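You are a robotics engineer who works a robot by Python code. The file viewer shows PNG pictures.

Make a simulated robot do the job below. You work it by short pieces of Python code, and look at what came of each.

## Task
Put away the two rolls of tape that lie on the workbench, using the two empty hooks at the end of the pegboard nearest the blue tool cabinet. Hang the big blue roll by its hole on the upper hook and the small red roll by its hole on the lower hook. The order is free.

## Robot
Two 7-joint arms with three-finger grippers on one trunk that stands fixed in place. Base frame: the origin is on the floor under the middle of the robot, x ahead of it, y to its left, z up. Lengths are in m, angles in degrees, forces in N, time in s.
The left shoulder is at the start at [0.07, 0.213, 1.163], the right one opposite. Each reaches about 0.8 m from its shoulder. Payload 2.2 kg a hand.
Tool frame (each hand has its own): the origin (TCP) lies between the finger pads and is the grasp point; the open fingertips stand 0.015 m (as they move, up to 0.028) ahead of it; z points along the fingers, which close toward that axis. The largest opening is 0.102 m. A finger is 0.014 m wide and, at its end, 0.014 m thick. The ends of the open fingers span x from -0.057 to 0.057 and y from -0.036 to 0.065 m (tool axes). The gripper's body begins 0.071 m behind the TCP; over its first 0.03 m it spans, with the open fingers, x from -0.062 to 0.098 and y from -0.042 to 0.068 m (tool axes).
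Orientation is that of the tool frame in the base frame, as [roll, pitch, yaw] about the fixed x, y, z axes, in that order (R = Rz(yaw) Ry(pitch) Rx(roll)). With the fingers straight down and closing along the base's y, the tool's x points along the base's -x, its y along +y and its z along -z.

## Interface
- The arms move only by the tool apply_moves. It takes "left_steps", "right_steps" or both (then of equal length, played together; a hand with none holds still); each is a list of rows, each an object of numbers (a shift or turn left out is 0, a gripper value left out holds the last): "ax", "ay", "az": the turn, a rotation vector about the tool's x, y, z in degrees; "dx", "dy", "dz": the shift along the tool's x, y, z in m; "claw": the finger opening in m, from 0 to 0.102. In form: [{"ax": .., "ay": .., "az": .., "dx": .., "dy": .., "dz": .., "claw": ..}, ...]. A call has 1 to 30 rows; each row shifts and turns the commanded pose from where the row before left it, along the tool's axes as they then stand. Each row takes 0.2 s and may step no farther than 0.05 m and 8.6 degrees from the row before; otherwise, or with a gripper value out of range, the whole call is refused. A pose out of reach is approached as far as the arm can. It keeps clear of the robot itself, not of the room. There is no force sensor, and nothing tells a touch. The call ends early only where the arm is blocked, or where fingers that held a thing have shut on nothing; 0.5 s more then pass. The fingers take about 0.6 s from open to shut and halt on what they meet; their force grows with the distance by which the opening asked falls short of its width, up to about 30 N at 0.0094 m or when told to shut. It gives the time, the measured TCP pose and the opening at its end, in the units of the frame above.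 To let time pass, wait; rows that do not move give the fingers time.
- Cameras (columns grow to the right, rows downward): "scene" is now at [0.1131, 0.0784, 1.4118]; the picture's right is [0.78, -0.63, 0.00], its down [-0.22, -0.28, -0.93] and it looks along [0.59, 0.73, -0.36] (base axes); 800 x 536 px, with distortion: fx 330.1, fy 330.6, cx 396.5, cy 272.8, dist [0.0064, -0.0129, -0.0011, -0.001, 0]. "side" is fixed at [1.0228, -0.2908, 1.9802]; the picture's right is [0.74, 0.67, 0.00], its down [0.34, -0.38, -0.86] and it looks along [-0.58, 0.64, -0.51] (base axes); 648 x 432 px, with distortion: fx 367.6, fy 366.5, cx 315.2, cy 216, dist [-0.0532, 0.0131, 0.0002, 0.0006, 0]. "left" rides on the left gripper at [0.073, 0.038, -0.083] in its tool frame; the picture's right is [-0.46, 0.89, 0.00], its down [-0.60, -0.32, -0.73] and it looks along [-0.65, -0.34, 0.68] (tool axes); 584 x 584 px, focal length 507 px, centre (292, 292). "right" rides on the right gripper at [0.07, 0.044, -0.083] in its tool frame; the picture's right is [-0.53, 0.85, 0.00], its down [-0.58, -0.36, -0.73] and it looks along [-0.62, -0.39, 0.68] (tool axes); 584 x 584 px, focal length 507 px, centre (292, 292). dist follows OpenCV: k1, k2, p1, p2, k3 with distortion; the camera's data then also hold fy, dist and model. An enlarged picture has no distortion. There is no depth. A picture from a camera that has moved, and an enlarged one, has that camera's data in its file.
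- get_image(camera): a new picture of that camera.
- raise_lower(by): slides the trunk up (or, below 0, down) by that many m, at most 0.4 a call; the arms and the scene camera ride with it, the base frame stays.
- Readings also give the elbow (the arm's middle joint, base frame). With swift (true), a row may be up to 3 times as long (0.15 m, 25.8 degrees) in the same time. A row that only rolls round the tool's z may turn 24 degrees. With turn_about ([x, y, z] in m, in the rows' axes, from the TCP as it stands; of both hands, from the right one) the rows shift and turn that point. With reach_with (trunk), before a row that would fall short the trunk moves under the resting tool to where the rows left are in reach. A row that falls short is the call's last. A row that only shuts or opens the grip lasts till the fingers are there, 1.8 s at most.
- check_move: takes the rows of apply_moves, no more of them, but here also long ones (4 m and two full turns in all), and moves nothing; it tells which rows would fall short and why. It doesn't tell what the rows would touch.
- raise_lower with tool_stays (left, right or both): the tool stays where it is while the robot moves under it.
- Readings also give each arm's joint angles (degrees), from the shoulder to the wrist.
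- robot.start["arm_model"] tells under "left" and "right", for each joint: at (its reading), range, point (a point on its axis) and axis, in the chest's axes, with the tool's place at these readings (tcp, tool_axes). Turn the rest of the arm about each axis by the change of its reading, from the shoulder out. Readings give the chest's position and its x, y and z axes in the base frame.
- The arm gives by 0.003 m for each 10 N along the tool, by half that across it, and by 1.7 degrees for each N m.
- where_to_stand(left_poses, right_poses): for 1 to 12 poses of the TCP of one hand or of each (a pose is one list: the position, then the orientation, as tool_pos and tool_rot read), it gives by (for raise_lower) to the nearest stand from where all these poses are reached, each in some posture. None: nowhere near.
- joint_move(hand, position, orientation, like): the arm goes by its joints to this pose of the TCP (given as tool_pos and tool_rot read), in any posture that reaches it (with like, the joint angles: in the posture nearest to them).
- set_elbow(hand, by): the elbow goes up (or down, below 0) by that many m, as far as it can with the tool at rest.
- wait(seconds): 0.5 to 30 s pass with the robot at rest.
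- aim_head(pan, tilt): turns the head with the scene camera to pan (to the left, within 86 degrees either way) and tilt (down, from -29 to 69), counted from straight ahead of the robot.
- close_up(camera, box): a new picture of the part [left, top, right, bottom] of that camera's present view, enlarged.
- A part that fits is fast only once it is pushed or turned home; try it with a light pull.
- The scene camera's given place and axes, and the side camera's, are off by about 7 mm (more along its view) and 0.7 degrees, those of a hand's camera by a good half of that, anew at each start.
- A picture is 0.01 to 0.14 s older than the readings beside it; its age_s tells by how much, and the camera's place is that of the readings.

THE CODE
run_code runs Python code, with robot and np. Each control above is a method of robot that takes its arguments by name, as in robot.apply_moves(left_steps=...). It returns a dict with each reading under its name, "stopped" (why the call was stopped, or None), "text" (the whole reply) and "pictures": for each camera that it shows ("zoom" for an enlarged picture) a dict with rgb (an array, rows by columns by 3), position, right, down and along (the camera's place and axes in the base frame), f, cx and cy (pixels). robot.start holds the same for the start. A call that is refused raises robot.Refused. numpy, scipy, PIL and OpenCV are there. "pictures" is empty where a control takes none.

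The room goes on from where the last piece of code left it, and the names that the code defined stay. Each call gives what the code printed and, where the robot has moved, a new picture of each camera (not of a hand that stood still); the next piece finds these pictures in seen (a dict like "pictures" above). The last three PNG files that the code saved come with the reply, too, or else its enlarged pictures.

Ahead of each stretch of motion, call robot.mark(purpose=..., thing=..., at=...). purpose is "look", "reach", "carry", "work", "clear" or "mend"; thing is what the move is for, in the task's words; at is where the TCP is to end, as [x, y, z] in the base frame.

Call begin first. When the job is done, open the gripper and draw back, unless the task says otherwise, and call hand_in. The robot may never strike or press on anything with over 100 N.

Request:
begin()

```text
The code runs in /workdir/runs/start0.
time: 0.0
left_tool_pos: [0.4035, 0.2131, 1.3609]
left_tool_rot: [-179.9, 0.0, -180.0]
left_width: 0.0999
left_joint angles: [162.4, 20.3, -138.6, 61.0, -29.7, 115.2, -155.6]
left_elbow: [0.1757, 0.2991, 1.433]
right_tool_pos: [0.4934, -0.1055, 1.2629]
right_tool_rot: [180.0, 0.0, 180.0]
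right_width: 0.0995
right_joint angles: [127.9, 15.6, -93.1, 56.9, -61.7, 115.2, -133.3]
right_elbow: [0.3075, -0.2673, 1.3454]
trunk travel left (down, up): [-0.701, 0.239]
chest position: [0.0001, 0.0001, 1.1638]
chest axes: [[1.0, 0.0, 0.0], [0.0, 1.0, 0.0], [0.0, 0.0, 1.0]]
head pan, tilt: [51.2, 20.9]
at 0 s; pictures: scene, right, left, side
```

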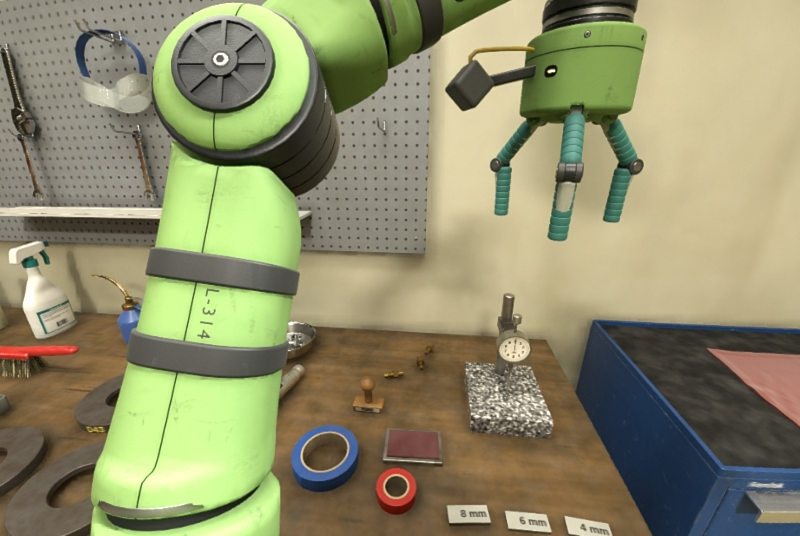

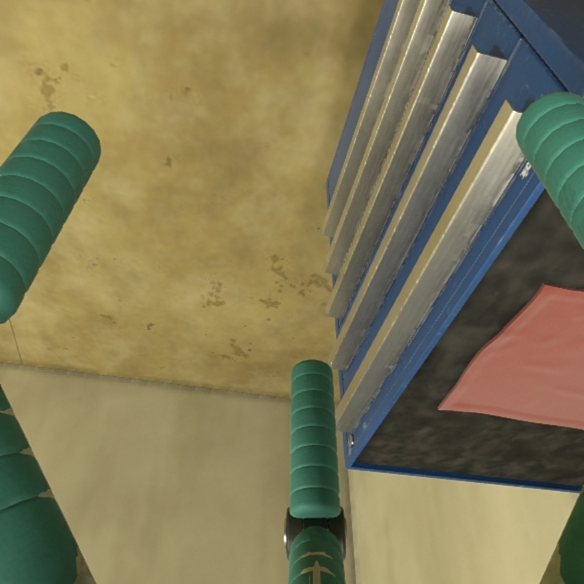

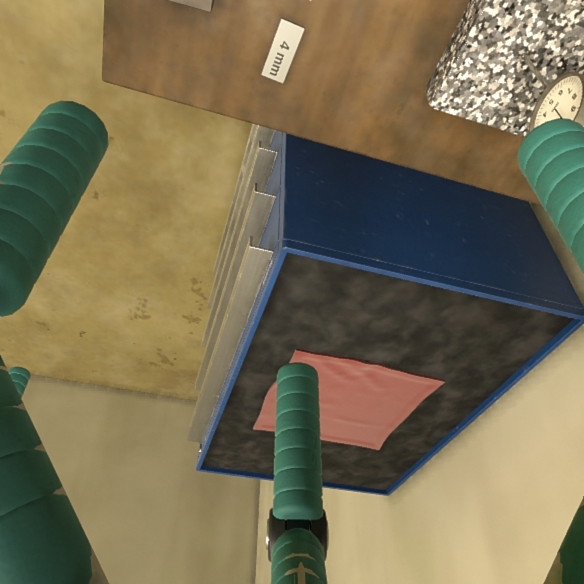

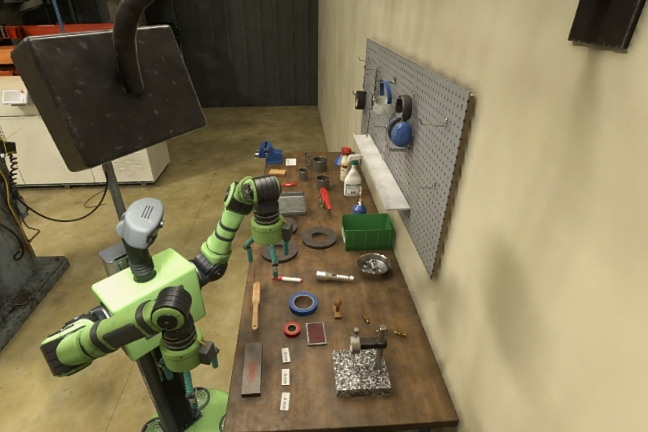

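```python
import json
print(robot.start.keys())
for k,v in robot.start.items():
    if k not in('pictures',): print(k, v)
for c,p in robot.start['pictures'].items():
    print(c,{k:(v if k!='rgb' else v.shape) for k,v in p.items()})
from PIL import Image
def save(p,name):
    Image.fromarray(np.asarray(p['rgb']).astype(np.uint8)).save(name)
z1=robot.close_up(camera='side',box=[390,80,490,220]); 
z2=robot.close_up(camera='side',box=[260,275,360,350]); 
z3=robot.close_up(camera='scene',box=[280,400,460,530]); 
for z in (z1,z2,z3):
    print(z['text']); print({k:(v if k!='rgb' else v.shape) for k,v in z['pictures']['zoom'].items()})
```

```text
dict_keys(['stopped', 'text', 'time', 'left_tool_pos', 'left_tool_rot', 'left_width', 'left_joint angles', 'left_elbow', 'right_tool_pos', 'right_tool_rot', 'right_width', 'right_joint angles', 'right_elbow', 'trunk travel left (down, up)', 'chest position', 'chest axes', 'head pan, tilt', 'pictures', 'arm_model'])
stopped None
text time: 0.0
left_tool_pos: [0.4035, 0.2131, 1.3609]
left_tool_rot: [-179.9, 0.0, -180.0]
left_width: 0.0999
left_joint angles: [162.4, 20.3, -138.6, 61.0, -29.7, 115.2, -155.6]
left_elbow: [0.1757, 0.2991, 1.433]
right_tool_pos: [0.4934, -0.1055, 1.2629]
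right_tool_rot: [180.0, 0.0, 180.0]
right_width: 0.0995
right_joint angles: [127.9, 15.6, -93.1, 56.9, -61.7, 115.2, -133.3]
right_elbow: [0.3075, -0.2673, 1.3454]
trunk travel left (down, up): [-0.701, 0.239]
chest position: [0.0001, 0.0001, 1.1638]
chest axes: [[1.0, 0.0, 0.0], [0.0, 1.0, 0.0], [0.0, 0.0, 1.0]]
head pan, tilt: [51.2, 20.9]
time 0.0
left_tool_pos [0.4035, 0.2131, 1.3609]
left_tool_rot [-179.9, 0.0, -180.0]
left_width 0.0999
left_joint angles [162.4, 20.3, -138.6, 61.0, -29.7, 115.2, -155.6]
left_elbow [0.1757, 0.2991, 1.433]
right_tool_pos [0.4934, -0.1055, 1.2629]
right_tool_rot [180.0, 0.0, 180.0]
right_width 0.0995
right_joint angles [127.9, 15.6, -93.1, 56.9, -61.7, 115.2, -133.3]
right_elbow [0.3075, -0.2673, 1.3454]
trunk travel left (down, up) [-0.701, 0.239]
chest position [0.0001, 0.0001, 1.1638]
chest axes [[1.0, 0.0, 0.0], [0.0, 1.0, 0.0], [0.0, 0.0, 1.0]]
head pan, tilt [51.2, 20.9]
arm_model {'left': {'at': [162.38, 20.29, -138.65, 61.0, -29.68, 115.16, -155.59], 'range': [[-66.0, 170.0], [-23.0, 147.0], [-147.0, 147.0], [2.0, 144.0], [-164.0, 164.0], [-115.0, 115.0], [-172.0, 172.0]], 'point': [[0.07, 0.1462, 0.0], [0.07, 0.2133, 0.0], [0.0957, 0.2447, 0.0809], [0.1782, 0.3001, 0.2694], [0.2478, 0.2841, 0.3299], [0.4038, 0.2133, 0.4105], [0.4038, 0.2133, 0.3555]], 'axis': [[0.0, -1.0, 0.0], [-0.9531, 0.0, 0.3026], [-0.2839, -0.3468, -0.894], [0.5509, 0.7041, -0.4481], [-0.824, 0.3738, -0.4257], [0.4132, 0.9107, 0.0], [-0.0005, 0.0003, 1.0]], 'slides': [False, False, False, False, False, False, False], 'tcp': [0.4039, 0.2133, 0.197], 'tool_axes': [[-1.0, -0.0001, -0.0005], [-0.0001, 1.0, -0.0003], [0.0005, -0.0003, -1.0]]}, 'right': {'at': [127.9, 15.63, -93.12, 56.91, -61.71, 115.16, -133.31], 'range': [[-66.0, 170.0], [-23.0, 147.0], [-147.0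, 147.0], [2.0, 144.0], [-164.0, 164.0], [-115.0, 115.0], [-172.0, 172.0]], 'point': [[0.07, -0.1462, 0.0], [0.07, -0.2133, 0.0], [0.1388, -0.2377, 0.0535], [0.3063, -0.2669, 0.1819], [0.376, -0.2298, 0.2322], [0.4935, -0.1051, 0.3127], [0.4935, -0.1051, 0.2577]], 'axis': [[0.0, -1.0, 0.0], [0.6143, 0.0, -0.7891], [0.7599, -0.2694, 0.5916], [-0.6018, 0.0524, 0.7969], [0.6207, 0.6586, 0.4255], [-0.7278, 0.6858, 0.0], [0.0002, 0.0002, -1.0]], 'slides': [False, False, False, False, False, False, False], 'tcp': [0.4935, -0.1051, 0.0992], 'tool_axes': [[-1.0, -0.0001, -0.0002], [-0.0001, 1.0, 0.0002], [0.0002, 0.0002, -1.0]]}}
scene {'position': array([0.1131, 0.0784, 1.4118]), 'right': array([ 0.7789, -0.6271,  0.    ]), 'down': array([-0.224 , -0.2782, -0.9341]), 'along': array([ 0.5858,  0.7275, -0.3571]), 'f': 330.1, 'cx': 396.5, 'cy': 272.8, 'fy': 330.6, 'dist': array([ 0.0064, -0.0129, -0.0011, -0.001 ,  0.    ]), 'model': 'radial', 'age_s': 0.037, 'rgb': (536, 800, 3)}
right {'position': array([ 0.4248, -0.0619,  1.3472]), 'right': array([ 5.344e-01,  8.453e-01, -1.000e-04]), 'down': array([ 0.5759, -0.364 ,  0.7321]), 'along': array([ 0.6187, -0.3913, -0.6812]), 'f': 506.8, 'cx': 292.0, 'cy': 292.0, 'age_s': 0.03, 'rgb': (584, 584, 3)}
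left {'position': array([0.3306, 0.2512, 1.4433]), 'right': array([ 4.658e-01,  8.849e-01, -2.000e-04]), 'down': array([ 0.6033, -0.3174,  0.7316]), 'along': array([ 0.6473, -0.3409, -0.6818]), 'f': 506.8, 'cx': 292.0, 'cy': 292.0, 'age_s': 0.045, 'rgb': (584, 584, 3)}
side {'position': array([ 1.0228, -0.2908,  1.9802]), 'right': array([0.7403, 0.6722, 0.    ]), 'down': array([ 0.344 , -0.3788, -0.8592]), 'along': array([-0.5776,  0.6361, -0.5117]), 'f': 367.6, 'cx': 315.2, 'cy': 216.0, 'fy': 366.5, 'dist': array([-0.0532,  0.0131,  0.0002,  0.0006,  0.    ]), 'model': 'radial', 'age_s': 0.068, 'rgb': (432, 648, 3)}
3.05 times; it has an f, cx and cy of its own
{'position': array([ 1.0228, -0.2908,  1.9802]), 'right': array([0.7403, 0.6722, 0.    ]), 'down': array([ 0.344 , -0.3788, -0.8592]), 'along': array([-0.5776,  0.6361, -0.5117]), 'f': 1122.1, 'cx': -61.9, 'cy': 424.0, 'age_s': 0.068, 'rgb': (436, 648, 3)}
5.72 times; it has an f, cx and cy of its own
{'position': array([ 1.0228, -0.2908,  1.9802]), 'right': array([0.7403, 0.6722, 0.    ]), 'down': array([ 0.344 , -0.3788, -0.8592]), 'along': array([-0.5776,  0.6361, -0.5117]), 'f': 2102.2, 'cx': 354.2, 'cy': -338.9, 'age_s': 0.068, 'rgb': (436, 648, 3)}
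4.11 times; it has an f, cx and cy of its own
{'position': array([0.1131, 0.0784, 1.4118]), 'right': array([ 0.7789, -0.6271,  0.    ]), 'down': array([-0.224 , -0.2782, -0.9341]), 'along': array([ 0.5858,  0.7275, -0.3571]), 'f': 1355.4, 'cx': 508.1, 'cy': -521.7, 'age_s': 0.037, 'rgb': (538, 800, 3)}
at 0 s; pictures: 002_zoom.png, 003_zoom.png, 004_zoom.png
```

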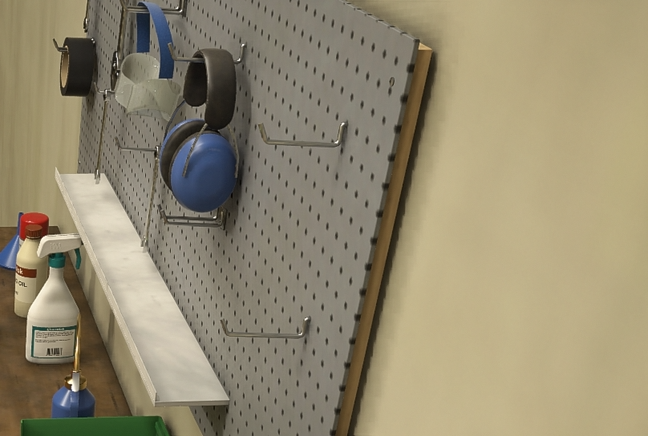

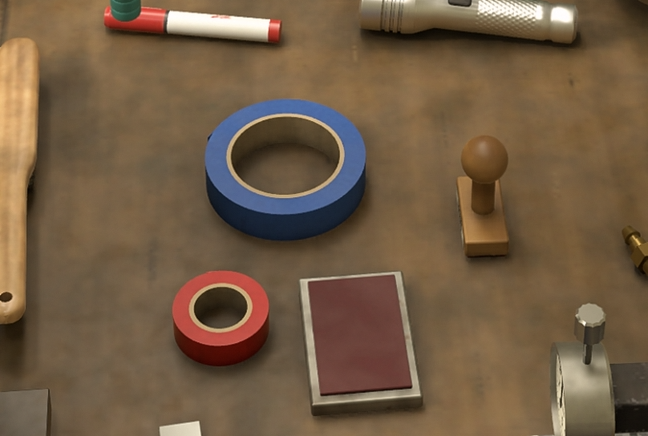

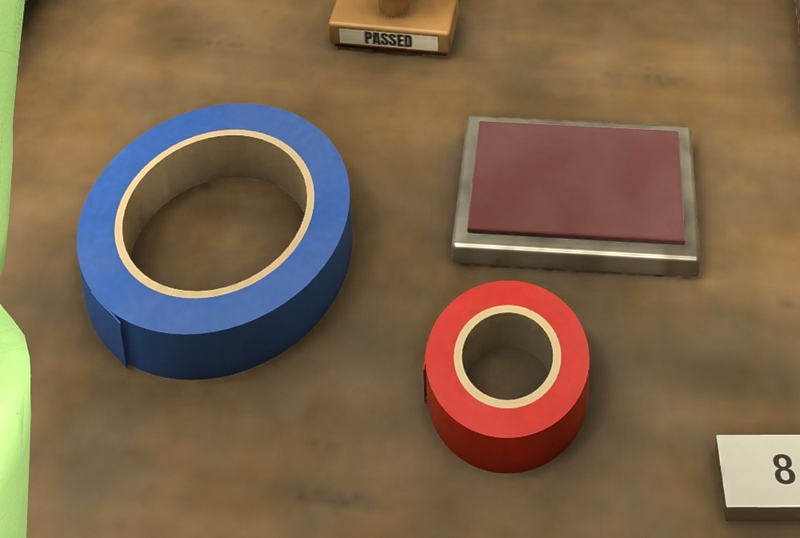

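```python
import cv2
def ray(p,u,v):
    fx=p['f']; fy=p.get('fy',fx)
    if 'dist' in p and p['dist'] is not None:
        K=np.array([[fx,0,p['cx']],[0,fy,p['cy']],[0,0,1.]])
        x,y=cv2.undistortPoints(np.array([[[u,v]]],float),K,np.array(p['dist'],float))[0,0]
    else:
        x=(u-p['cx'])/fx; y=(v-p['cy'])/fy
    d=np.array(p['right'])*x+np.array(p['down'])*y+np.array(p['along'])
    return np.array(p['position']),d/np.linalg.norm(d)
def proj(p,X):
    X=np.atleast_2d(X)-np.array(p['position'])
    c=np.stack([X@np.array(p['right']),X@np.array(p['down']),X@np.array(p['along'])],1)
    fx=p['f']; fy=p.get('fy',fx)
    K=np.array([[fx,0,p['cx']],[0,fy,p['cy']],[0,0,1.]])
    d=np.array(p['dist'],float) if 'dist' in p else np.zeros(5)
    return cv2.projectPoints(c,np.zeros(3),np.zeros(3),K,d)[0][:,0,:]
def tri(*obs):
    A=np.zeros((3,3));b=np.zeros(3);rs=[]
    for p,u,v in obs:
        o,d=ray(p,u,v);M=np.eye(3)-np.outer(d,d);A+=M;b+=M@o;rs.append((o,M))
    X=np.linalg.solve(A,b)
    return X,[round(float(np.linalg.norm(M@(X-o))),4) for o,M in rs]
def onz(p,u,v,z):
    o,d=ray(p,u,v);return o+d*(z-o[2])/d[2]
np.set_printoptions(precision=4,suppress=True)
Z1,Z2,Z3=[z['pictures']['zoom'] for z in (z1,z2,z3)]
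print('blue',tri((Z2,286,155),(Z3,215,213)))
print('red',tri((Z2,221,306),(Z3,507,356)))
for a,b in [((300,279),(452,247)),((401,272),(469,117)),((421,398),(691,127)),((312,402),(698,259))]:
    print(tri((Z2,*a),(Z3,*b)))
def cu(cam,box): return robot.close_up(camera=cam,box=box)['pictures']['zoom']
Hs_up=cu('side',[398,95,470,150]); Hs_lo=cu('side',[390,160,462,215]); Hc_lo=cu('scene',[320,80,450,170])
```

```text
blue (array([0.2721, 0.4641, 0.9493]), [0.0032, 0.0032])
red (array([0.3282, 0.3471, 0.9422]), [0.001, 0.001])
(array([0.3441, 0.4026, 0.9325]), [0.0019, 0.0019])
(array([0.3891, 0.4509, 0.9324]), [0.0023, 0.0023])
(array([0.4632, 0.3853, 0.9302]), [0.0014, 0.0014])
(array([0.4168, 0.3369, 0.9322]), [0.0014, 0.0014])
at 0 s; pictures: 005_zoom.png, 006_zoom.png, 007_zoom.png
```

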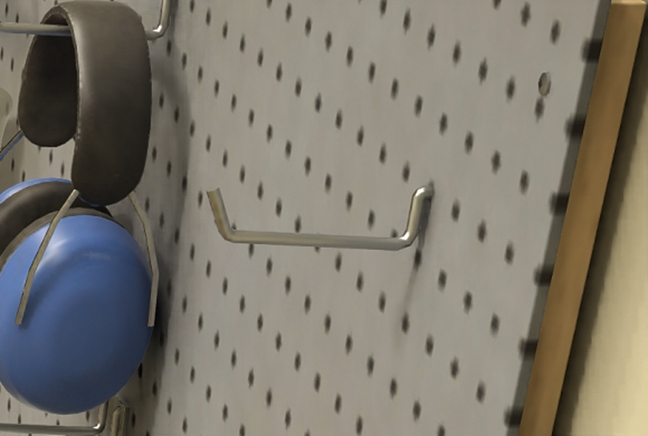

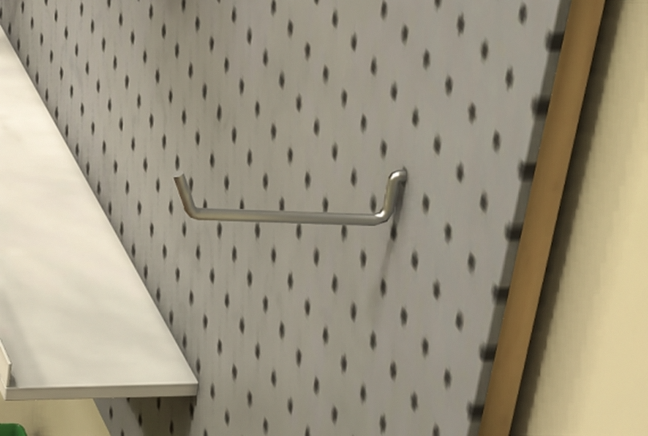

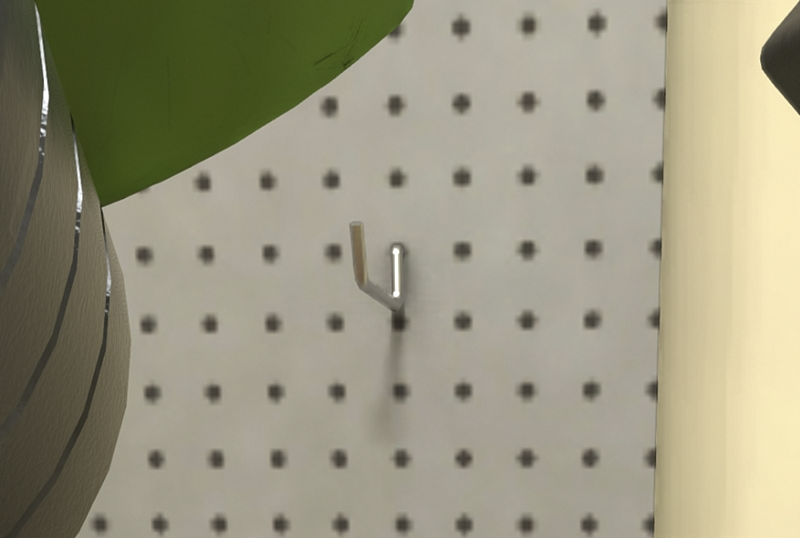

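```python
lo={}
for n,a,b in [('tip',(179,177),(356,224)),('bend',(194,214),(361,284)),('root',(383,219),(397,305)),('top',(403,174),(397,248))]:
    lo[n],e=tri((Hs_lo,*a),(Hc_lo,*b));print(n,lo[n],e)
S=robot.start['pictures']
A=cu('scene',[360,200,470,275]); B=cu('side',[395,235,470,290]); C=cu('side',[325,30,490,290])
```

```text
tip [0.5403 0.6767 1.474 ] [0.0096, 0.0096]
bend [0.546  0.6829 1.4564] [0.0103, 0.0103]
root [0.6017 0.7367 1.4528] [0.0104, 0.0104]
top [0.6051 0.7405 1.4728] [0.0102, 0.0102]
at 0 s; pictures: 008_zoom.png, 009_zoom.png, 010_zoom.png
```

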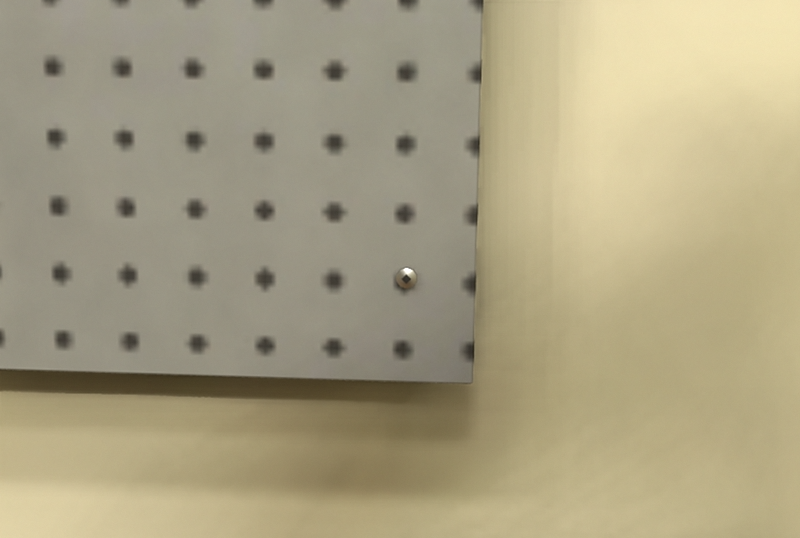

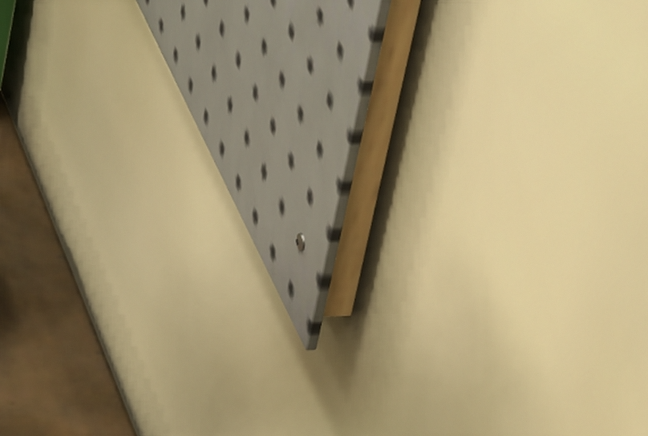

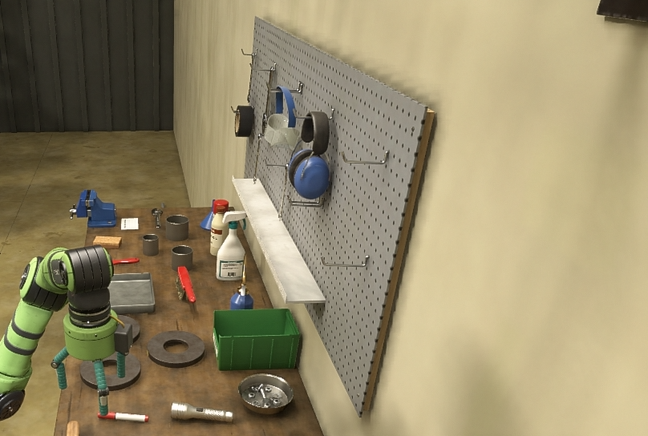

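```python
G1=cu('scene',[470,130,660,257]); G2=cu('side',[232,235,304,285]); G3=cu('side',[150,360,222,410])
from scipy.spatial.transform import Rotation as Rot
def Rm(rpy): return Rot.from_euler('xyz',rpy,degrees=True).as_matrix()
def tips(pos,rpy,w,z=0.015):
    r=w/2+0.007
    return np.array(pos)+np.array([[0,r,z],[.866*r,-.5*r,z],[-.866*r,-.5*r,z]])@Rm(rpy).T
s=robot.start
TL=tips(s['left_tool_pos'],s['left_tool_rot'],s['left_width']);TR=tips(s['right_tool_pos'],s['right_tool_rot'],s['right_width'])
print(proj(G1,TL),proj(G2,TL),proj(G3,TR),proj(S['left'],TL),proj(S['right'],TR),proj(S['left'],TR),sep='\n')
```

```text
[[131.9005 365.0867]
 [383.6309 474.3586]
 [604.0743 396.8803]]
[[484.6396 201.0562]
 [183.5571 258.3119]
 [393.5104 396.3209]]
[[576.7911  85.9038]
 [201.7759 183.9076]
 [402.4911 423.6235]]
[[531.2721 134.522 ]
 [ 59.1905 117.8452]
 [286.0144 363.2705]]
[[522.7755 108.5917]
 [ 54.99   126.1356]
 [298.2883 356.0381]]
[[  10.1629  367.036 ]
 [-139.4079  363.7119]
 [ -13.3123  427.1694]]
at 0 s; pictures: 011_zoom.png, 012_zoom.png, 013_zoom.png
```

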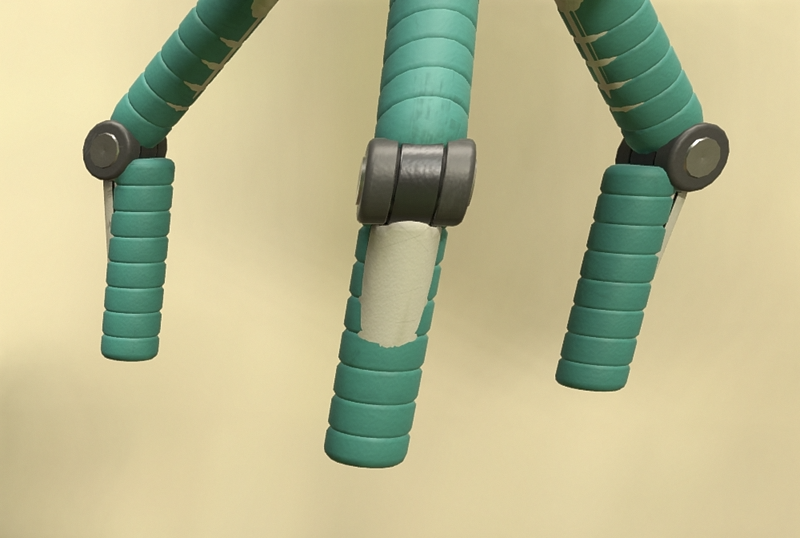

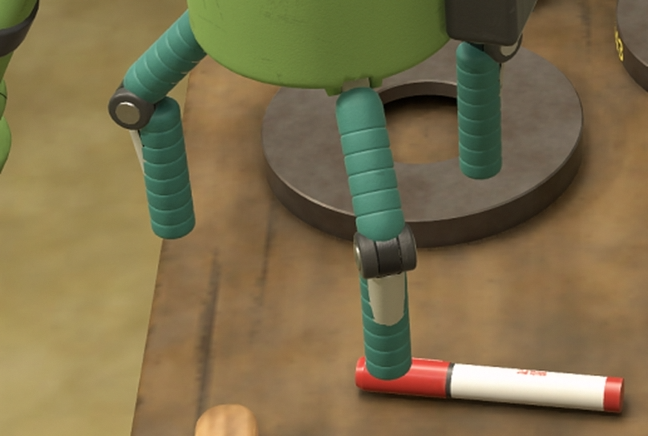

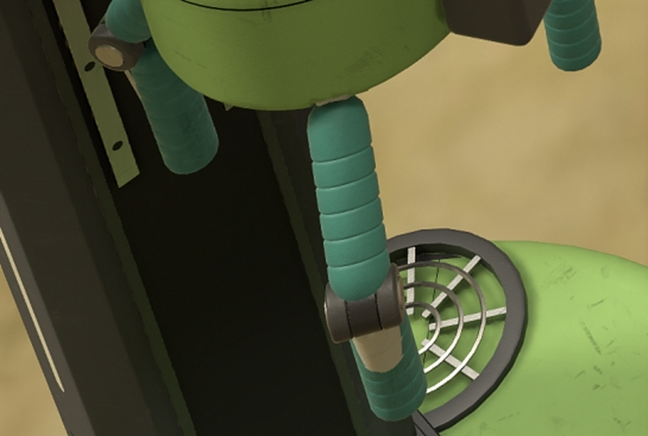

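```python
from scipy import ndimage as ndi
def holes(p,sig,thr=0.25,amin=20,amax=900):
    g=cv2.cvtColor(np.asarray(p['rgb']).astype(np.uint8),cv2.COLOR_RGB2GRAY)
    bg=cv2.medianBlur(g,sig).astype(float); d=(bg-cv2.GaussianBlur(g,(0,0),1.2))/np.maximum(bg,1)
    rgbbg=cv2.medianBlur(np.asarray(p['rgb']).astype(np.uint8),sig).astype(float)
    L,n=ndi.label(d>thr); out=[]
    for i,sl in enumerate(ndi.find_objects(L)):
        m=(L[sl]==i+1); a=m.sum()
        if a<amin or a>amax: continue
        if sl[0].start<2 or sl[1].start<2 or sl[0].stop>g.shape[0]-2 or sl[1].stop>g.shape[1]-2: continue
        if a<0.55*m.size: continue
        cy,cx=ndi.center_of_mass(d[sl]*m); cy+=sl[0].start; cx+=sl[1].start
        c=rgbbg[int(cy),int(cx)]
        if (c.max()-c.min())/c.max()>0.2 or c.max()<80: continue
        out.append((cx,cy))
    return np.array(out)
PB=[Hc_lo,A,cu('scene',[310,140,440,228]),cu('scene',[20,110,155,200]),cu('scene',[20,5,155,95])]
PS=[Hs_up,Hs_lo,B,cu('side',[395,130,467,180]),cu('side',[390,200,462,250]),cu('side',[385,55,457,105])]
hb=[holes(p,51) for p in PB]; hs=[holes(p,41,0.22) for p in PS]
print([len(h) for h in hb],[len(h) for h in hs])
T1=cu('scene',[430,440,630,536]); T2=cu('side',[255,340,345,420]); T3=cu('left',[150,0,400,150])
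```

```text
[64, 35, 87, 129, 94] [107, 159, 33, 137, 89, 154]
at 0 s; pictures: 020_zoom.png, 021_zoom.png, 022_zoom.png
```

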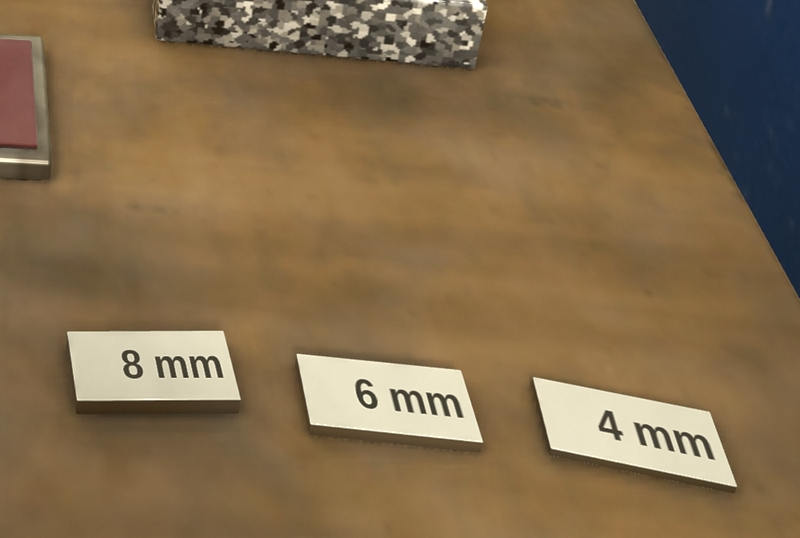

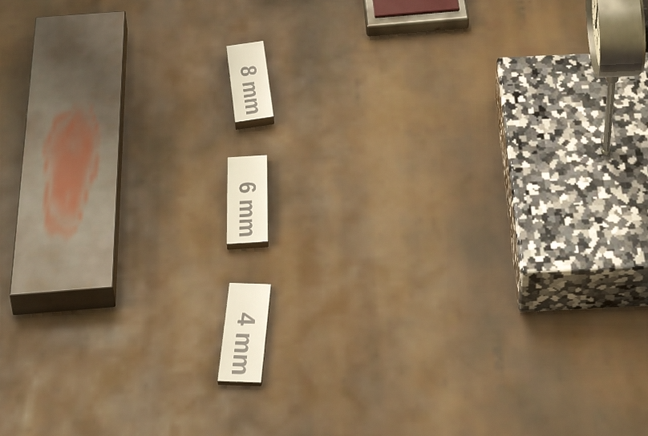

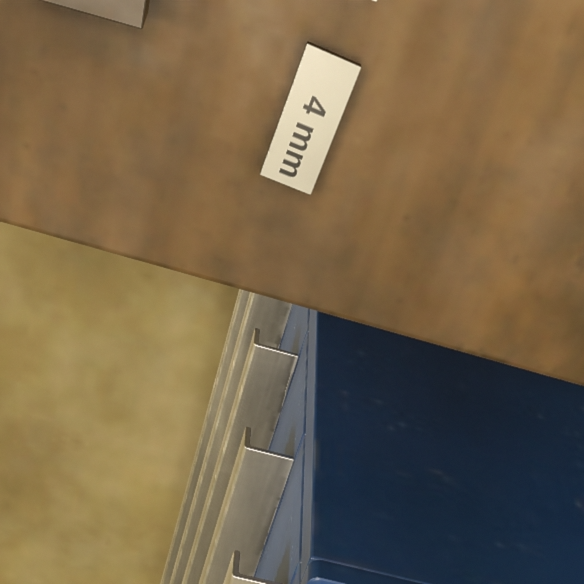

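```python
from scipy.optimize import least_squares
def corr(p,e):
    R=np.stack([p['right'],p['down'],p['along']],1).astype(float)
    U,_,Vt=np.linalg.svd(R);R=U@Vt
    q=dict(p); q['position']=np.array(p['position'])+R@e[:3]
    R2=R@Rot.from_rotvec(e[3:6]).as_matrix()
    q['right'],q['down'],q['along']=R2[:,0],R2[:,1],R2[:,2]; return q
CI={'scene':0,'side':1,'left':2}
known=[] # (cam,pic,X,uv,sig_m)
for X,uv in zip(TL,[(129,357),(365,459),(591,385)]): known.append(('scene',G1,X,uv,.0012))
for X,uv in zip(TL,[(480,169),(173,228),(388,367)]): known.append(('side',G2,X,uv,.0012))
for X,uv in zip(TR,[(575,57),(191,158),(399,403)]): known.append(('side',G3,X,uv,.0012))
for X,uv in zip(TL,[(554,150),(75,128),(297,371)]): known.append(('left',S['left'],X,uv,.0012))
known.append(('left',S['left'],TR[0],(21,372),.002))
free=[]
for a,b in zip([(67,331),(223,331),(240,399),(77,400),(297,353),(461,370),(483,443),(309,424)],[(263,41),(273,116),(235,122),(227,45),(267,155),(268,241),(227,243),(228,157)]):
    free.append([('scene',T1,a),('side',T2,b)])
for a,b,c in zip([(532,377),(710,411),(737,487),(551,449)],[(271,284),(261,383),(218,381),(229,283)],[(361,67),(311,194),(261,175),(308,44)]):
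    free.append([('scene',T1,a),('side',T2,b),('left',T3,c)])
for a,b in zip([(479,121),(680,131),(685,241),(468,229)],[(394,275),(412,387),(320,393),(308,281)]):
    free.append([('scene',Z3,a),('side',Z2,b)])
free.append([('scene',A,(405,278)),('side',B,(300,242))]); free.append([('scene',A,(472,383)),('side',B,(307,349))])
free.append([('scene',Hc_lo,(356,224)),('side',Hs_lo,(179,177))]); free.append([('scene',Hc_lo,(361,284)),('side',Hs_lo,(194,214))])
grid=[] # (cam,pic,ij,uv)
grid.append(('scene',Hc_lo,np.array([[1,0],[2,0],[3,0],[-1,0],[-4,0],[1,3],[3,3],[3,-4],[-4,-4]]),np.array([[462,250],[527,249],[593,248],[334,251],[144,255],[461,26],[596,23],[590,523],[160,524]],float)))
def gridX(g,ij):
    yaw=g[3]; t=np.array([np.sin(yaw),-np.cos(yaw),0])
    ij=np.atleast_2d(ij)
    return g[:3]+np.outer(ij[:,0]*g[4],t)+np.outer(ij[:,1]*g[5],[0,0,1])
def fproj(p,X):
    if 'dist' in p: return proj(p,X)
    X=np.atleast_2d(X)-p['position']; z=X@p['along']
    return np.stack([p['cx']+p['f']*(X@p['right'])/z,p['cy']+p['f']*(X@p['down'])/z],1)
def resid(x,verbose=False):
    E=x[:18].reshape(3,6); g=x[18:24]; r=[]
    for k,(sp,sa) in enumerate([(.005,.5),(.005,.5),(.003,.3)]):
        r+=list(E[k,:3]/np.array([sp,sp,sp*1.6]))+list(E[k,3:]/np.radians(sa))
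    for c,p,X,uv,sg in known:
        q=corr(p,E[CI[c]]); d=(X-q['position'])@q['along']
        e=(fproj(q,X)[0]-uv)*d/p['f']; r+=list(e/sg)
        if verbose: print('known',c,e*1000)
    for ob in free:
        qs=[(corr(p,E[CI[c]]),*uv) for c,p,uv in ob]; X,e=tri(*qs)
        for q,u,v in qs: r+=list((fproj(q,X)[0]-[u,v])/1.5)
        if verbose: print('free',X,e)
    for c,p,ij,uv in grid:
        e=fproj(corr(p,E[CI[c]]),gridX(g,ij))-uv; r+=list((e/ (1.0*max(1,np.sqrt(len(ij)/10)))).ravel())
        if verbose: print('grid',c,len(ij),e.mean(0),e.std(0))
    r+=[(g[4]-.0254)/.001,(g[5]-.0254)/.001]
    return np.array(r)
x=np.r_[np.zeros(18),0.605,0.74,1.47,np.radians(45),.0254,.0254]
def solve(x,v=True):
    sol=least_squares(resid,x,loss='soft_l1',x_scale=0.01); x=sol.x
    resid(x,v); E=x[:18].reshape(3,6); print(E[:,:3]*1000,np.degrees(E[:,3:]),x[18:21],np.degrees(x[21]),x[22:]*1000,sep='\n')
    print('sd',np.sqrt(np.diag(np.linalg.inv(sol.jac.T@sol.jac)))[18:]*1000); return x
x=solve(x)
def toij(c,p,uv,x):
    q=corr(p,x[:18].reshape(3,6)[CI[c]]); g=x[18:]; n=np.array([np.cos(g[3]),np.sin(g[3]),0]);t=np.array([n[1],-n[0],0]);o=[]
    for u,v in uv:
        a,d=ray(q,u,v);X=a+d*((g[:3]-a)@n)/(d@n)-g[:3];o.append([X@t/g[4],X[2]/g[5]])
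    return np.array(o)
def phase(x):
    for c,Ps,hh in (('scene',PB,hb),('side',PS,hs)):
        for p,h in zip(Ps,hh):
            ij=toij(c,p,h,x); z=np.exp(2j*np.pi*ij).mean(0); print(c,ij.min(0),ij.max(0),np.angle(z)/2/np.pi,abs(z))
phase(x)
```

```text
known scene [0.5045 0.1165]
known scene [-0.2555  0.0295]
known scene [-0.9628  0.1824]
known side [-0.8201  0.148 ]
known side [ 0.576  -0.0651]
known side [-0.2514 -0.6354]
known side [-1.0262  0.8647]
known side [0.7323 0.6066]
known side [-0.3177 -0.9562]
known left [-1.2761 -0.7217]
known left [0.8706 0.5117]
known left [0.3498 0.2956]
known left [-1.7751  0.5888]
free [0.3715 0.288  0.9074] [0.0003, 0.0003]
free [0.4181 0.2511 0.9078] [0.0001, 0.0001]
free [0.4031 0.2319 0.9076] [0.0002, 0.0002]
free [0.3563 0.2689 0.9078] [0.0003, 0.0003]
free [0.4346 0.2294 0.9059] [0.0001, 0.0001]
free [0.4773 0.188  0.9059] [0.0001, 0.0001]
free [0.4598 0.1703 0.9059] [0.0003, 0.0003]
free [0.4171 0.2121 0.9053] [0.0, 0.0]
free [0.4973 0.1706 0.9037] [0.0002, 0.0001, 0.0002]
free [0.5358 0.1249 0.9037] [0.0003, 0.0002, 0.0003]
free [0.517  0.1091 0.9037] [0.0002, 0.0001, 0.0002]
free [0.4785 0.1546 0.9037] [0.0001, 0.0002, 0.0002]
free [0.3868 0.4529 0.9123] [0.0004, 0.0004]
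free [0.455  0.3912 0.913 ] [0.0001, 0.0001]
free [0.416  0.3491 0.9136] [0.0001, 0.0001]
free [0.3487 0.4104 0.913 ] [0.0001, 0.0001]
free [0.6574 0.693  1.1878] [0.0001, 0.0001]
free [0.676  0.6763 1.1486] [0.0002, 0.0002]
free [0.5387 0.682  1.4677] [0.0003, 0.0003]
free [0.5445 0.6887 1.4498] [0.0005, 0.0005]
grid scene 9 [-0.0212  0.0145] [0.4105 0.423 ]
[[  1.6827   3.4076 -13.7448]
 [ -3.0399   5.1942   5.9948]
 [ -3.0616  -1.47    -0.4237]]
[[-0.0656 -0.8917  0.0854]
 [-0.3326  0.2919  0.1806]
 [ 0.4798 -0.33   -0.079 ]]
[0.6059 0.75   1.4653]
45.76870696781963
[25.3601 25.4398]
sd [14.2908 19.1771  2.8487 24.0429  0.7105  0.7127]
scene [-5.009 -4.017] [3.9767 2.9986] [-0.0098 -0.0078] [0.9985 0.9992]
scene [ -2.0261 -12.0212] [ 3.9615 -7.9998] [-0.0226 -0.0085] [0.9985 0.9983]
scene [-7.0068 -9.0216] [ 3.9658 -1.9993] [-0.0183  0.0022] [0.9986 0.9986]
scene [-42.3248  -6.9285] [-23.7879   0.988 ] [0.3936 0.0391] [0.757  0.9576]
scene [-36.4587   3.9221] [-20.8055  10.8218] [ 0.3659 -0.1047] [0.766  0.9689]
side [-24.1128  -2.7701] [ 2.6383 10.8956] [-0.1369 -0.0413] [0.5695 0.9222]
side [-22.2562 -15.43  ] [2.64   3.8459] [-0.1668 -0.0083] [0.2821 0.7129]
side [ -5.163  -12.2807] [ 2.6257 -7.2166] [-0.3067 -0.1984] [0.9283 0.9466]
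side [-19.4423  -7.8128] [2.6342 6.8745] [-0.1353 -0.014 ] [0.2628 0.7907]
side [-12.8239 -12.1161] [ 2.6197 -2.1901] [-0.2373 -0.1168] [0.7625 0.8751]
side [-33.3453   4.1756] [ 0.8554 11.8656] [-0.0797  0.0503] [0.1258 0.8593]
at 0 s; pictures: none, as the robot has not moved
```

```python
g0=grid[0]
def assoc(x,imin,useph,tol=0.25):
    out=[]
    for c,Ps,hh in (('scene',PB,hb),('side',PS,hs)):
        for p,h in zip(Ps,hh):
            ij=toij(c,p,h,x); m=(ij[:,0]>imin)&(ij[:,0]<3.4)
            if m.sum()<5: continue
            if useph: ij=ij-np.angle(np.exp(2j*np.pi*ij[m]).mean(0))/2/np.pi
            m&=(np.abs(ij-np.round(ij)).max(1)<tol)
            if m.sum()>4: out.append((c,p,np.round(ij[m]),h[m]))
    return out
grid=assoc(x,-6,True); x=solve(x,False); phase(x)
grid=assoc(x,-15,False); x=solve(x,False); phase(x)
grid=assoc(x,-45,False,.15); x=solve(x); phase(x)
```

```text
[[  0.6877   4.7591 -14.0604]
 [ -3.5112   5.6919   5.6566]
 [ -3.079   -1.5819  -0.3893]]
[[ 0.1379 -0.745   0.0665]
 [-0.2904  0.3165  0.1512]
 [ 0.4325 -0.3197 -0.0567]]
[0.6041 0.7464 1.4668]
44.92987390147164
[25.322  25.3313]
sd [2.237  2.1808 1.1429 3.2897 0.0789 0.0725]
scene [-5.0003 -4.0123] [3.9778 3.0032] [-0.0021 -0.0044] [0.998  0.9992]
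scene [ -2.0005 -11.9948] [ 3.9709 -7.9992] [-0.0033  0.0016] [0.9972 0.9996]
scene [-6.9971 -9.0031] [ 3.9704 -1.998 ] [-0.0048  0.0026] [0.9983 0.9998]
scene [-42.9417  -6.9968] [-23.989    1.0014] [0.0246 0.0011] [0.9811 0.9812]
scene [-36.9681   3.984 ] [-20.9909  10.9849] [ 0.0153 -0.0112] [0.9885 0.982 ]
side [-24.9607  -2.9902] [ 2.9987 10.9998] [0.0033 0.0034] [0.9973 0.999 ]
side [-22.9567 -15.7995] [3.0061 4.001 ] [0.0106 0.0014] [0.9959 0.9933]
side [ -5.0032 -12.0069] [ 3.0036 -7.0019] [ 0.0019 -0.0046] [0.9998 0.9998]
side [-19.9717  -8.0271] [3.0001 6.9992] [ 0.0118 -0.0022] [0.9983 0.9995]
side [-12.9817 -12.0017] [ 2.9911 -2.0076] [-0.0046 -0.0002] [0.9768 0.9947]
side [-34.9209   4.004 ] [ 1.1724 11.9446] [ 0.0253 -0.0012] [0.9799 0.9907]
[[  0.6485   4.7397 -14.0181]
 [ -3.5942   5.8781   5.6982]
 [ -3.0796  -1.5814  -0.3914]]
[[ 0.1397 -0.739   0.0683]
 [-0.2813  0.3198  0.1505]
 [ 0.4325 -0.3191 -0.0559]]
[0.6041 0.7463 1.4668]
44.91931655729313
[25.3138 25.329 ]
sd [2.2346 2.1619 1.1286 3.1836 0.0773 0.0716]
scene [-5.0016 -4.0124] [3.9785 3.0029] [-0.0022 -0.0045] [0.9981 0.9992]
scene [ -2.001  -11.9944] [ 3.9716 -7.9991] [-0.0031  0.0018] [0.9973 0.9996]
scene [-6.9988 -9.0028] [ 3.9711 -1.9981] [-0.0051  0.0026] [0.9984 0.9998]
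scene [-42.955   -6.9973] [-23.9956   1.0013] [0.0149 0.0008] [0.9816 0.9812]
scene [-36.9797   3.9841] [-20.9969  10.9854] [ 0.0063 -0.011 ] [0.989 0.982]
side [-24.9811  -2.9906] [ 3.0007 10.9998] [-0.0009  0.0038] [0.9982 0.999 ]
side [-22.9748 -15.8011] [3.0077 4.0011] [0.0047 0.0013] [0.9963 0.9933]
side [ -5.0071 -12.0065] [ 3.0044 -7.0013] [ 0.0012 -0.0039] [0.9998 0.9998]
side [-19.987   -8.0278] [3.0018 6.9992] [ 0.0064 -0.0021] [0.9994 0.9995]
side [-12.9912 -12.0021] [ 2.9923 -2.0072] [-0.0068  0.0001] [0.9771 0.9947]
side [-34.9525   4.0048] [ 1.1733 11.9449] [0.0108 0.0002] [0.9851 0.9908]
known scene [0.403  0.1845]
known scene [-0.241  -0.2753]
known scene [-1.3204  0.1727]
known side [-0.8227  0.342 ]
known side [0.5836 0.0584]
known side [-0.2271 -0.5497]
known side [-1.0857  0.8513]
known side [0.6199 0.5602]
known side [-0.3852 -1.0139]
known left [-1.2767 -0.7321]
known left [0.8326 0.5312]
known left [0.3402 0.2681]
known left [-1.8546  0.5165]
free [0.3719 0.2882 0.9085] [0.0002, 0.0002]
free [0.4185 0.2513 0.9088] [0.0001, 0.0001]
free [0.4035 0.2321 0.9085] [0.0001, 0.0001]
free [0.3567 0.2691 0.9088] [0.0004, 0.0004]
free [0.4349 0.2296 0.9068] [0.0, 0.0]
free [0.4775 0.1882 0.9067] [0.0001, 0.0001]
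free [0.4601 0.1706 0.9067] [0.0003, 0.0003]
free [0.4173 0.2124 0.9062] [0.0, 0.0]
free [0.4975 0.1708 0.9045] [0.0002, 0.0002, 0.0003]
free [0.536  0.1251 0.9044] [0.0003, 0.0002, 0.0003]
free [0.5172 0.1093 0.9044] [0.0002, 0.0001, 0.0002]
free [0.4787 0.1548 0.9044] [0.0001, 0.0001, 0.0002]
free [0.3874 0.4527 0.9139] [0.0003, 0.0003]
free [0.4555 0.3911 0.9144] [0.0, 0.0]
free [0.4165 0.3491 0.9148] [0.0001, 0.0001]
free [0.3493 0.4103 0.9144] [0.0002, 0.0002]
free [0.658  0.692  1.1896] [0.0002, 0.0002]
free [0.6765 0.6752 1.1505] [0.0001, 0.0001]
free [0.539  0.6814 1.469 ] [0.0005, 0.0005]
free [0.5448 0.6881 1.4511] [0.0002, 0.0002]
grid scene 56 [-0.1267 -0.3309] [0.3366 0.4334]
grid scene 30 [-0.0344  0.1383] [0.2848 0.326 ]
grid scene 79 [0.1288 0.1702] [0.2288 0.1765]
grid scene 127 [0.0303 0.0865] [0.209  0.1975]
grid scene 93 [ 0.0351 -0.0987] [0.5872 0.4804]
grid side 107 [-0.0187  0.2335] [0.1565 0.4798]
grid side 158 [-0.0629 -0.0918] [0.1428 0.4446]
grid side 33 [ 0.0019 -0.1895] [0.053  0.1701]
grid side 137 [-0.0574 -0.2826] [0.0908 0.2805]
grid side 88 [0.1448 0.156 ] [0.0926 0.4032]
grid side 150 [0.0565 0.155 ] [0.1469 0.3878]
[[  0.8403   4.702  -13.9782]
 [ -3.7657   6.2065   5.6523]
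 [ -3.0988  -1.5682  -0.4059]]
[[ 0.1345 -0.7665  0.0665]
 [-0.2625  0.3298  0.1525]
 [ 0.4373 -0.3105 -0.0554]]
[0.6041 0.7466 1.4668]
44.89059078349291
[25.3343 25.3356]
sd [2.1995 1.8356 0.7255 3.1341 0.0676 0.0656]
scene [-4.9995 -4.012 ] [3.9767 3.0015] [-0.0017 -0.0048] [0.9979 0.9993]
scene [ -2.0005 -11.9938] [ 3.969  -7.9987] [-0.0042  0.0023] [0.997  0.9996]
scene [-6.9971 -9.0022] [ 3.9693 -1.9982] [-0.0048  0.0027] [0.9981 0.9998]
scene [-42.9889  -6.9975] [-24.0001   1.0067] [-0.0009  0.0039] [0.9825 0.9812]
scene [-36.9987   3.9945] [-20.9964  11.0011] [-0.0029 -0.0002] [0.9901 0.9819]
side [-24.9976  -2.993 ] [ 3.0049 10.999 ] [-0.0012  0.0036] [0.9984 0.999 ]
side [-22.9896 -15.807 ] [3.0107 4.0006] [0.002  0.0001] [0.9957 0.9932]
side [ -5.0086 -12.007 ] [ 3.0051 -7.0006] [ 0.0014 -0.0031] [0.9998 0.9998]
side [-19.9984  -8.0311] [3.0048 6.9986] [ 0.0045 -0.0032] [0.9996 0.9995]
side [-12.9972 -12.0045] [ 2.9942 -2.0071] [-0.0071 -0.0001] [0.9771 0.9948]
side [-34.9833   4.0048] [ 1.1772 11.9446] [0.0004 0.0018] [0.9878 0.9909]
at 0 s; pictures: none, as the robot has not moved
```

```python
E=x[:18].reshape(3,6).copy(); G=x[18:].copy()
def cc(c,p): return corr(p,E[CI[c]])
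nW=np.array([np.cos(G[3]),np.sin(G[3]),0]); tW=np.array([nW[1],-nW[0],0]); up=np.array([0,0,1.]); O=G[:3]
def W(t,d,z): return O+t*tW-d*nW+np.array([0,0,z-O[2]])   # t right, d out from board, z abs
def toW(X): X=np.array(X);return np.array([(X-O)@tW,-(X-O)@nW,X[2]])
print('upper top ij',toij('side',Hs_up,[(429,190)],x),'lower',toij('side',Hs_lo,[(403,174)],x))
def onplane(p,u,v,P,n):
    a,d=ray(p,u,v); return a+d*((P-a)@n)/(d@n)
for n,uv in [('tip',(213,191)),('bend',(229,236)),('root',(406,244)),('knee',(419,195))]: print('up',n,toW(onplane(cc('side',Hs_up),*uv,O,tW)))
for n,uv in [('tip',(179,177)),('bend',(194,214)),('root',(383,219)),('knee',(393,177))]: print('lo',n,toW(onplane(cc('side',Hs_lo),*uv,O,tW)))
# rolls
def ring_ell(p,seed):
    im=np.asarray(p['rgb']).astype(np.uint8); f=im.astype(float)
    m=((f[...,0]>seed[2])&(f[...,1]>seed[3])).astype(np.uint8)
    cs,hi=cv2.findContours(m,cv2.RETR_CCOMP,cv2.CHAIN_APPROX_NONE); out=[]
    for c in cs:
        if len(c)>60 and cv2.pointPolygonTest(c,seed[:2],False)>0: out.append(c[:,0,:].astype(float))
    return out
def fitc(P):
    Am=np.c_[2*P[:,:2],np.ones(len(P))];s_=np.linalg.lstsq(Am,(P[:,:2]**2).sum(1),rcond=None)[0]
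    r=np.sqrt(s_[2]+s_[0]**2+s_[1]**2);return np.r_[s_[:2],r,np.std(np.linalg.norm(P[:,:2]-s_[:2],axis=1))]
for nm,a,b in [('blue',(215,213,180,155),(286,155,135,115)),('red',(507,356,180,155),(221,306,135,115))]:
    ca=ring_ell(Z3,a);cb=ring_ell(Z2,b)
    for z in (0.922,0.926,0.930,0.934):
        print(nm,z,[fitc(np.array([onz(cc('scene',Z3),u,v,z) for u,v in c])) for c in ca],[fitc(np.array([onz(cc('side',Z2),u,v,z) for u,v in c])) for c in cb])
```

```text
upper top ij [[-0.0389  8.0135]] lower [[-0.0339  0.0052]]
up tip [0.     0.0822 1.6709]
up bend [0.     0.0736 1.6538]
up root [0.     0.0053 1.6497]
up knee [0.     0.0039 1.6683]
lo tip [0.     0.0919 1.4683]
lo bend [0.     0.0835 1.4515]
lo root [-0.      0.0051  1.4473]
lo knee [0.     0.0042 1.4661]
blue 0.922 [array([0.268 , 0.4794, 0.041 , 0.0001]), array([0.2681, 0.4794, 0.0384, 0.0001])] [array([0.2637, 0.4789, 0.0408, 0.0002]), array([0.2638, 0.4788, 0.0383, 0.0002])]
blue 0.926 [array([0.2666, 0.4761, 0.0407, 0.0001]), array([0.2667, 0.476 , 0.0381, 0.0001])] [array([0.2666, 0.476 , 0.0406, 0.0002]), array([0.2667, 0.4759, 0.0382, 0.0002])]
blue 0.93 [array([0.2653, 0.4727, 0.0404, 0.0001]), array([0.2654, 0.4727, 0.0378, 0.0001])] [array([0.2695, 0.4731, 0.0405, 0.0002]), array([0.2695, 0.473 , 0.038 , 0.0002])]
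blue 0.934 [array([0.264 , 0.4693, 0.04  , 0.0001]), array([0.2641, 0.4693, 0.0375, 0.0001])] [array([0.2724, 0.4701, 0.0403, 0.0002]), array([0.2724, 0.47  , 0.0379, 0.0002])]
red 0.922 [array([0.3248, 0.3521, 0.02  , 0.0001]), array([0.3247, 0.3521, 0.0174, 0.0001])] [array([0.327 , 0.3519, 0.0201, 0.0002]), array([0.3269, 0.3519, 0.0175, 0.0002])]
red 0.926 [array([0.323 , 0.3498, 0.0199, 0.0001]), array([0.3229, 0.3498, 0.0173, 0.0001])] [array([0.3296, 0.3495, 0.02  , 0.0002]), array([0.3296, 0.3495, 0.0174, 0.0002])]
red 0.93 [array([0.3212, 0.3474, 0.0197, 0.0001]), array([0.3211, 0.3475, 0.0171, 0.0001])] [array([0.3323, 0.347 , 0.0199, 0.0002]), array([0.3322, 0.347 , 0.0174, 0.0002])]
red 0.934 [array([0.3194, 0.3451, 0.0195, 0.0001]), array([0.3194, 0.3451, 0.017 , 0.0001])] [array([0.3349, 0.3446, 0.0198, 0.0002]), array([0.3349, 0.3445, 0.0173, 0.0002])]
at 0 s; pictures: none, as the robot has not moved
```

```python
q3=cc('scene',Z3)
BC=np.array([0.2667,0.4760]); RC=np.array([0.3256,0.3532])
print('blue R',[np.linalg.norm(onz(q3,u,v,.926)[:2]-BC) for u,v in [(243,103),(78,240),(350,190),(180,334)]])
print('red R',[np.linalg.norm(onz(q3,u,v,.920)[:2]-RC) for u,v in [(507,281),(425,360),(590,360),(507,437)]])
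for z in (.899,.901,.903): print(z,np.linalg.norm(onz(q3,185,379,z)[:2]-BC),np.linalg.norm(onz(q3,507,472,z)[:2]-RC))
AM=robot.start['arm_model']['left']; q0=np.array(AM['at']); PT=np.array(AM['point']); AX=np.array(AM['axis']); AX/=np.linalg.norm(AX,axis=1)[:,None]; RG=np.array(AM['range'])
TA=np.array(AM['tool_axes']).T
def rod(a,t):
    K=np.array([[0,-a[2],a[1]],[a[2],0,-a[0]],[-a[1],a[0],0]]);return np.eye(3)+np.sin(t)*K+(1-np.cos(t))*K@K
def fk(q,h):
    R=np.eye(3);p=np.array([0,0,h]);pts=[];axs=[]
    for i in range(7):
        pts.append(R@PT[i]+p);axs.append(R@AX[i])
        Ri=rod(AX[i],np.radians(q[i]-q0[i])); p=p+R@(PT[i]-Ri@PT[i]); R=R@Ri
    return R@np.array(AM['tcp'])+p,R@TA,np.array(pts),np.array(axs)
def ik(P,R,h,qi,w=1e-4):
    def f(q):
        p,r,_,_=fk(q,h);return np.r_[p-P,0.2*Rot.from_matrix(r@R.T).as_rotvec(),w*np.radians(q-qi)]
    s_=least_squares(f,np.clip(qi,RG[:,0]+1.01,RG[:,1]-1.01),bounds=(RG[:,0]+1,RG[:,1]-1));return s_.x,np.linalg.norm(s_.fun[:6])
def rpy(R): return list(Rot.from_matrix(R).as_euler('xyz',degrees=True))
print(np.linalg.norm(PT[3]-PT[1]),np.linalg.norm(PT[5]-PT[3]))
def Rhang(roll,pitch=0,yaw=0):
    # z toward wall, y up at roll 0
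    R=np.stack([np.cross(up,nW),up,nW],1)
    return rod(up,np.radians(yaw))@rod(tW,np.radians(pitch))@R@rod([0,0,1],np.radians(roll))
def Rdown(ydir):
    y=np.array([np.cos(np.radians(ydir)),np.sin(np.radians(ydir)),0]);z=-up
    return np.stack([np.cross(y,z),y,z],1)
for roll in range(-180,180,45):
    R=Rhang(roll); c=W(0,0.04,1.625); P=c-R[:,1]*0.051
    r=robot.where_to_stand(left_poses=[list(P)+rpy(R),list(P-nW*.09+up*.03)+rpy(R)]); print(roll,P,r['text'])
print(toW([0.07,0.213,1.16]),toW([*BC,.9]),toW([*RC,.9]),toW(s['left_tool_pos']))
```

```text
blue R [np.float64(0.05585904156950121), np.float64(0.055191253472851594), np.float64(0.05613121800419596), np.float64(0.05596601117224454)]
red R [np.float64(0.030655923054103165), np.float64(0.03101571224121643), np.float64(0.031376044060803035), np.float64(0.030728047053281426)]
0.899 0.05420399545839806 0.029136234260509847
0.901 0.05561040675394064 0.030433320516189688
0.903 0.05702260661730954 0.03173041689452322
0.30301458710761764 0.2798907108140604
-180 [0.5757 0.7184 1.676 ] by: None
-135 [0.6012 0.6928 1.6611] by: None
solution.py:74: UserWarning: Gimbal lock detected. Setting third angle to zero since it is not possible to uniquely determine all angles.
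-90 [0.6117 0.6823 1.625 ] by: None
-45 [0.6012 0.6928 1.5889] by: 0.2
0 [0.5757 0.7184 1.574 ] by: 0.2
45 [0.5503 0.7439 1.5889] by: 0.2
90 [0.5397 0.7545 1.625 ] by: None
135 [0.5503 0.7439 1.6611] by: None
[0.0011 0.755  1.16  ] [-0.0464  0.43    0.9   ] [0.0822 0.4749 0.9   ] [0.2364 0.5186 1.3609]
at 0 s; pictures: scene, side
```

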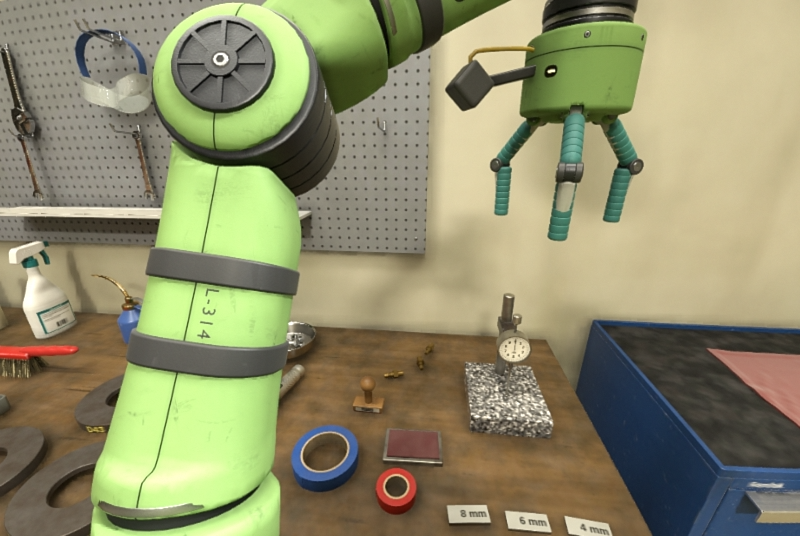

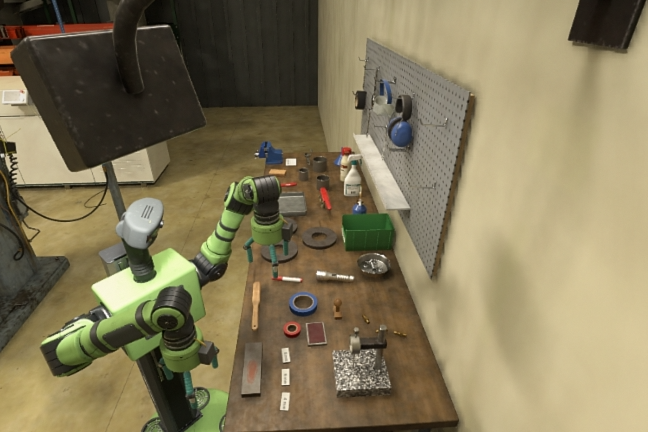

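```python
K1=cu('side',[0,0,330,230]); K2=cu('side',[40,140,220,300]); K3=cu('side',[500,0,648,100])
```

```text
at 0 s; pictures: 032_zoom.png, 033_zoom.png, 034_zoom.png
```

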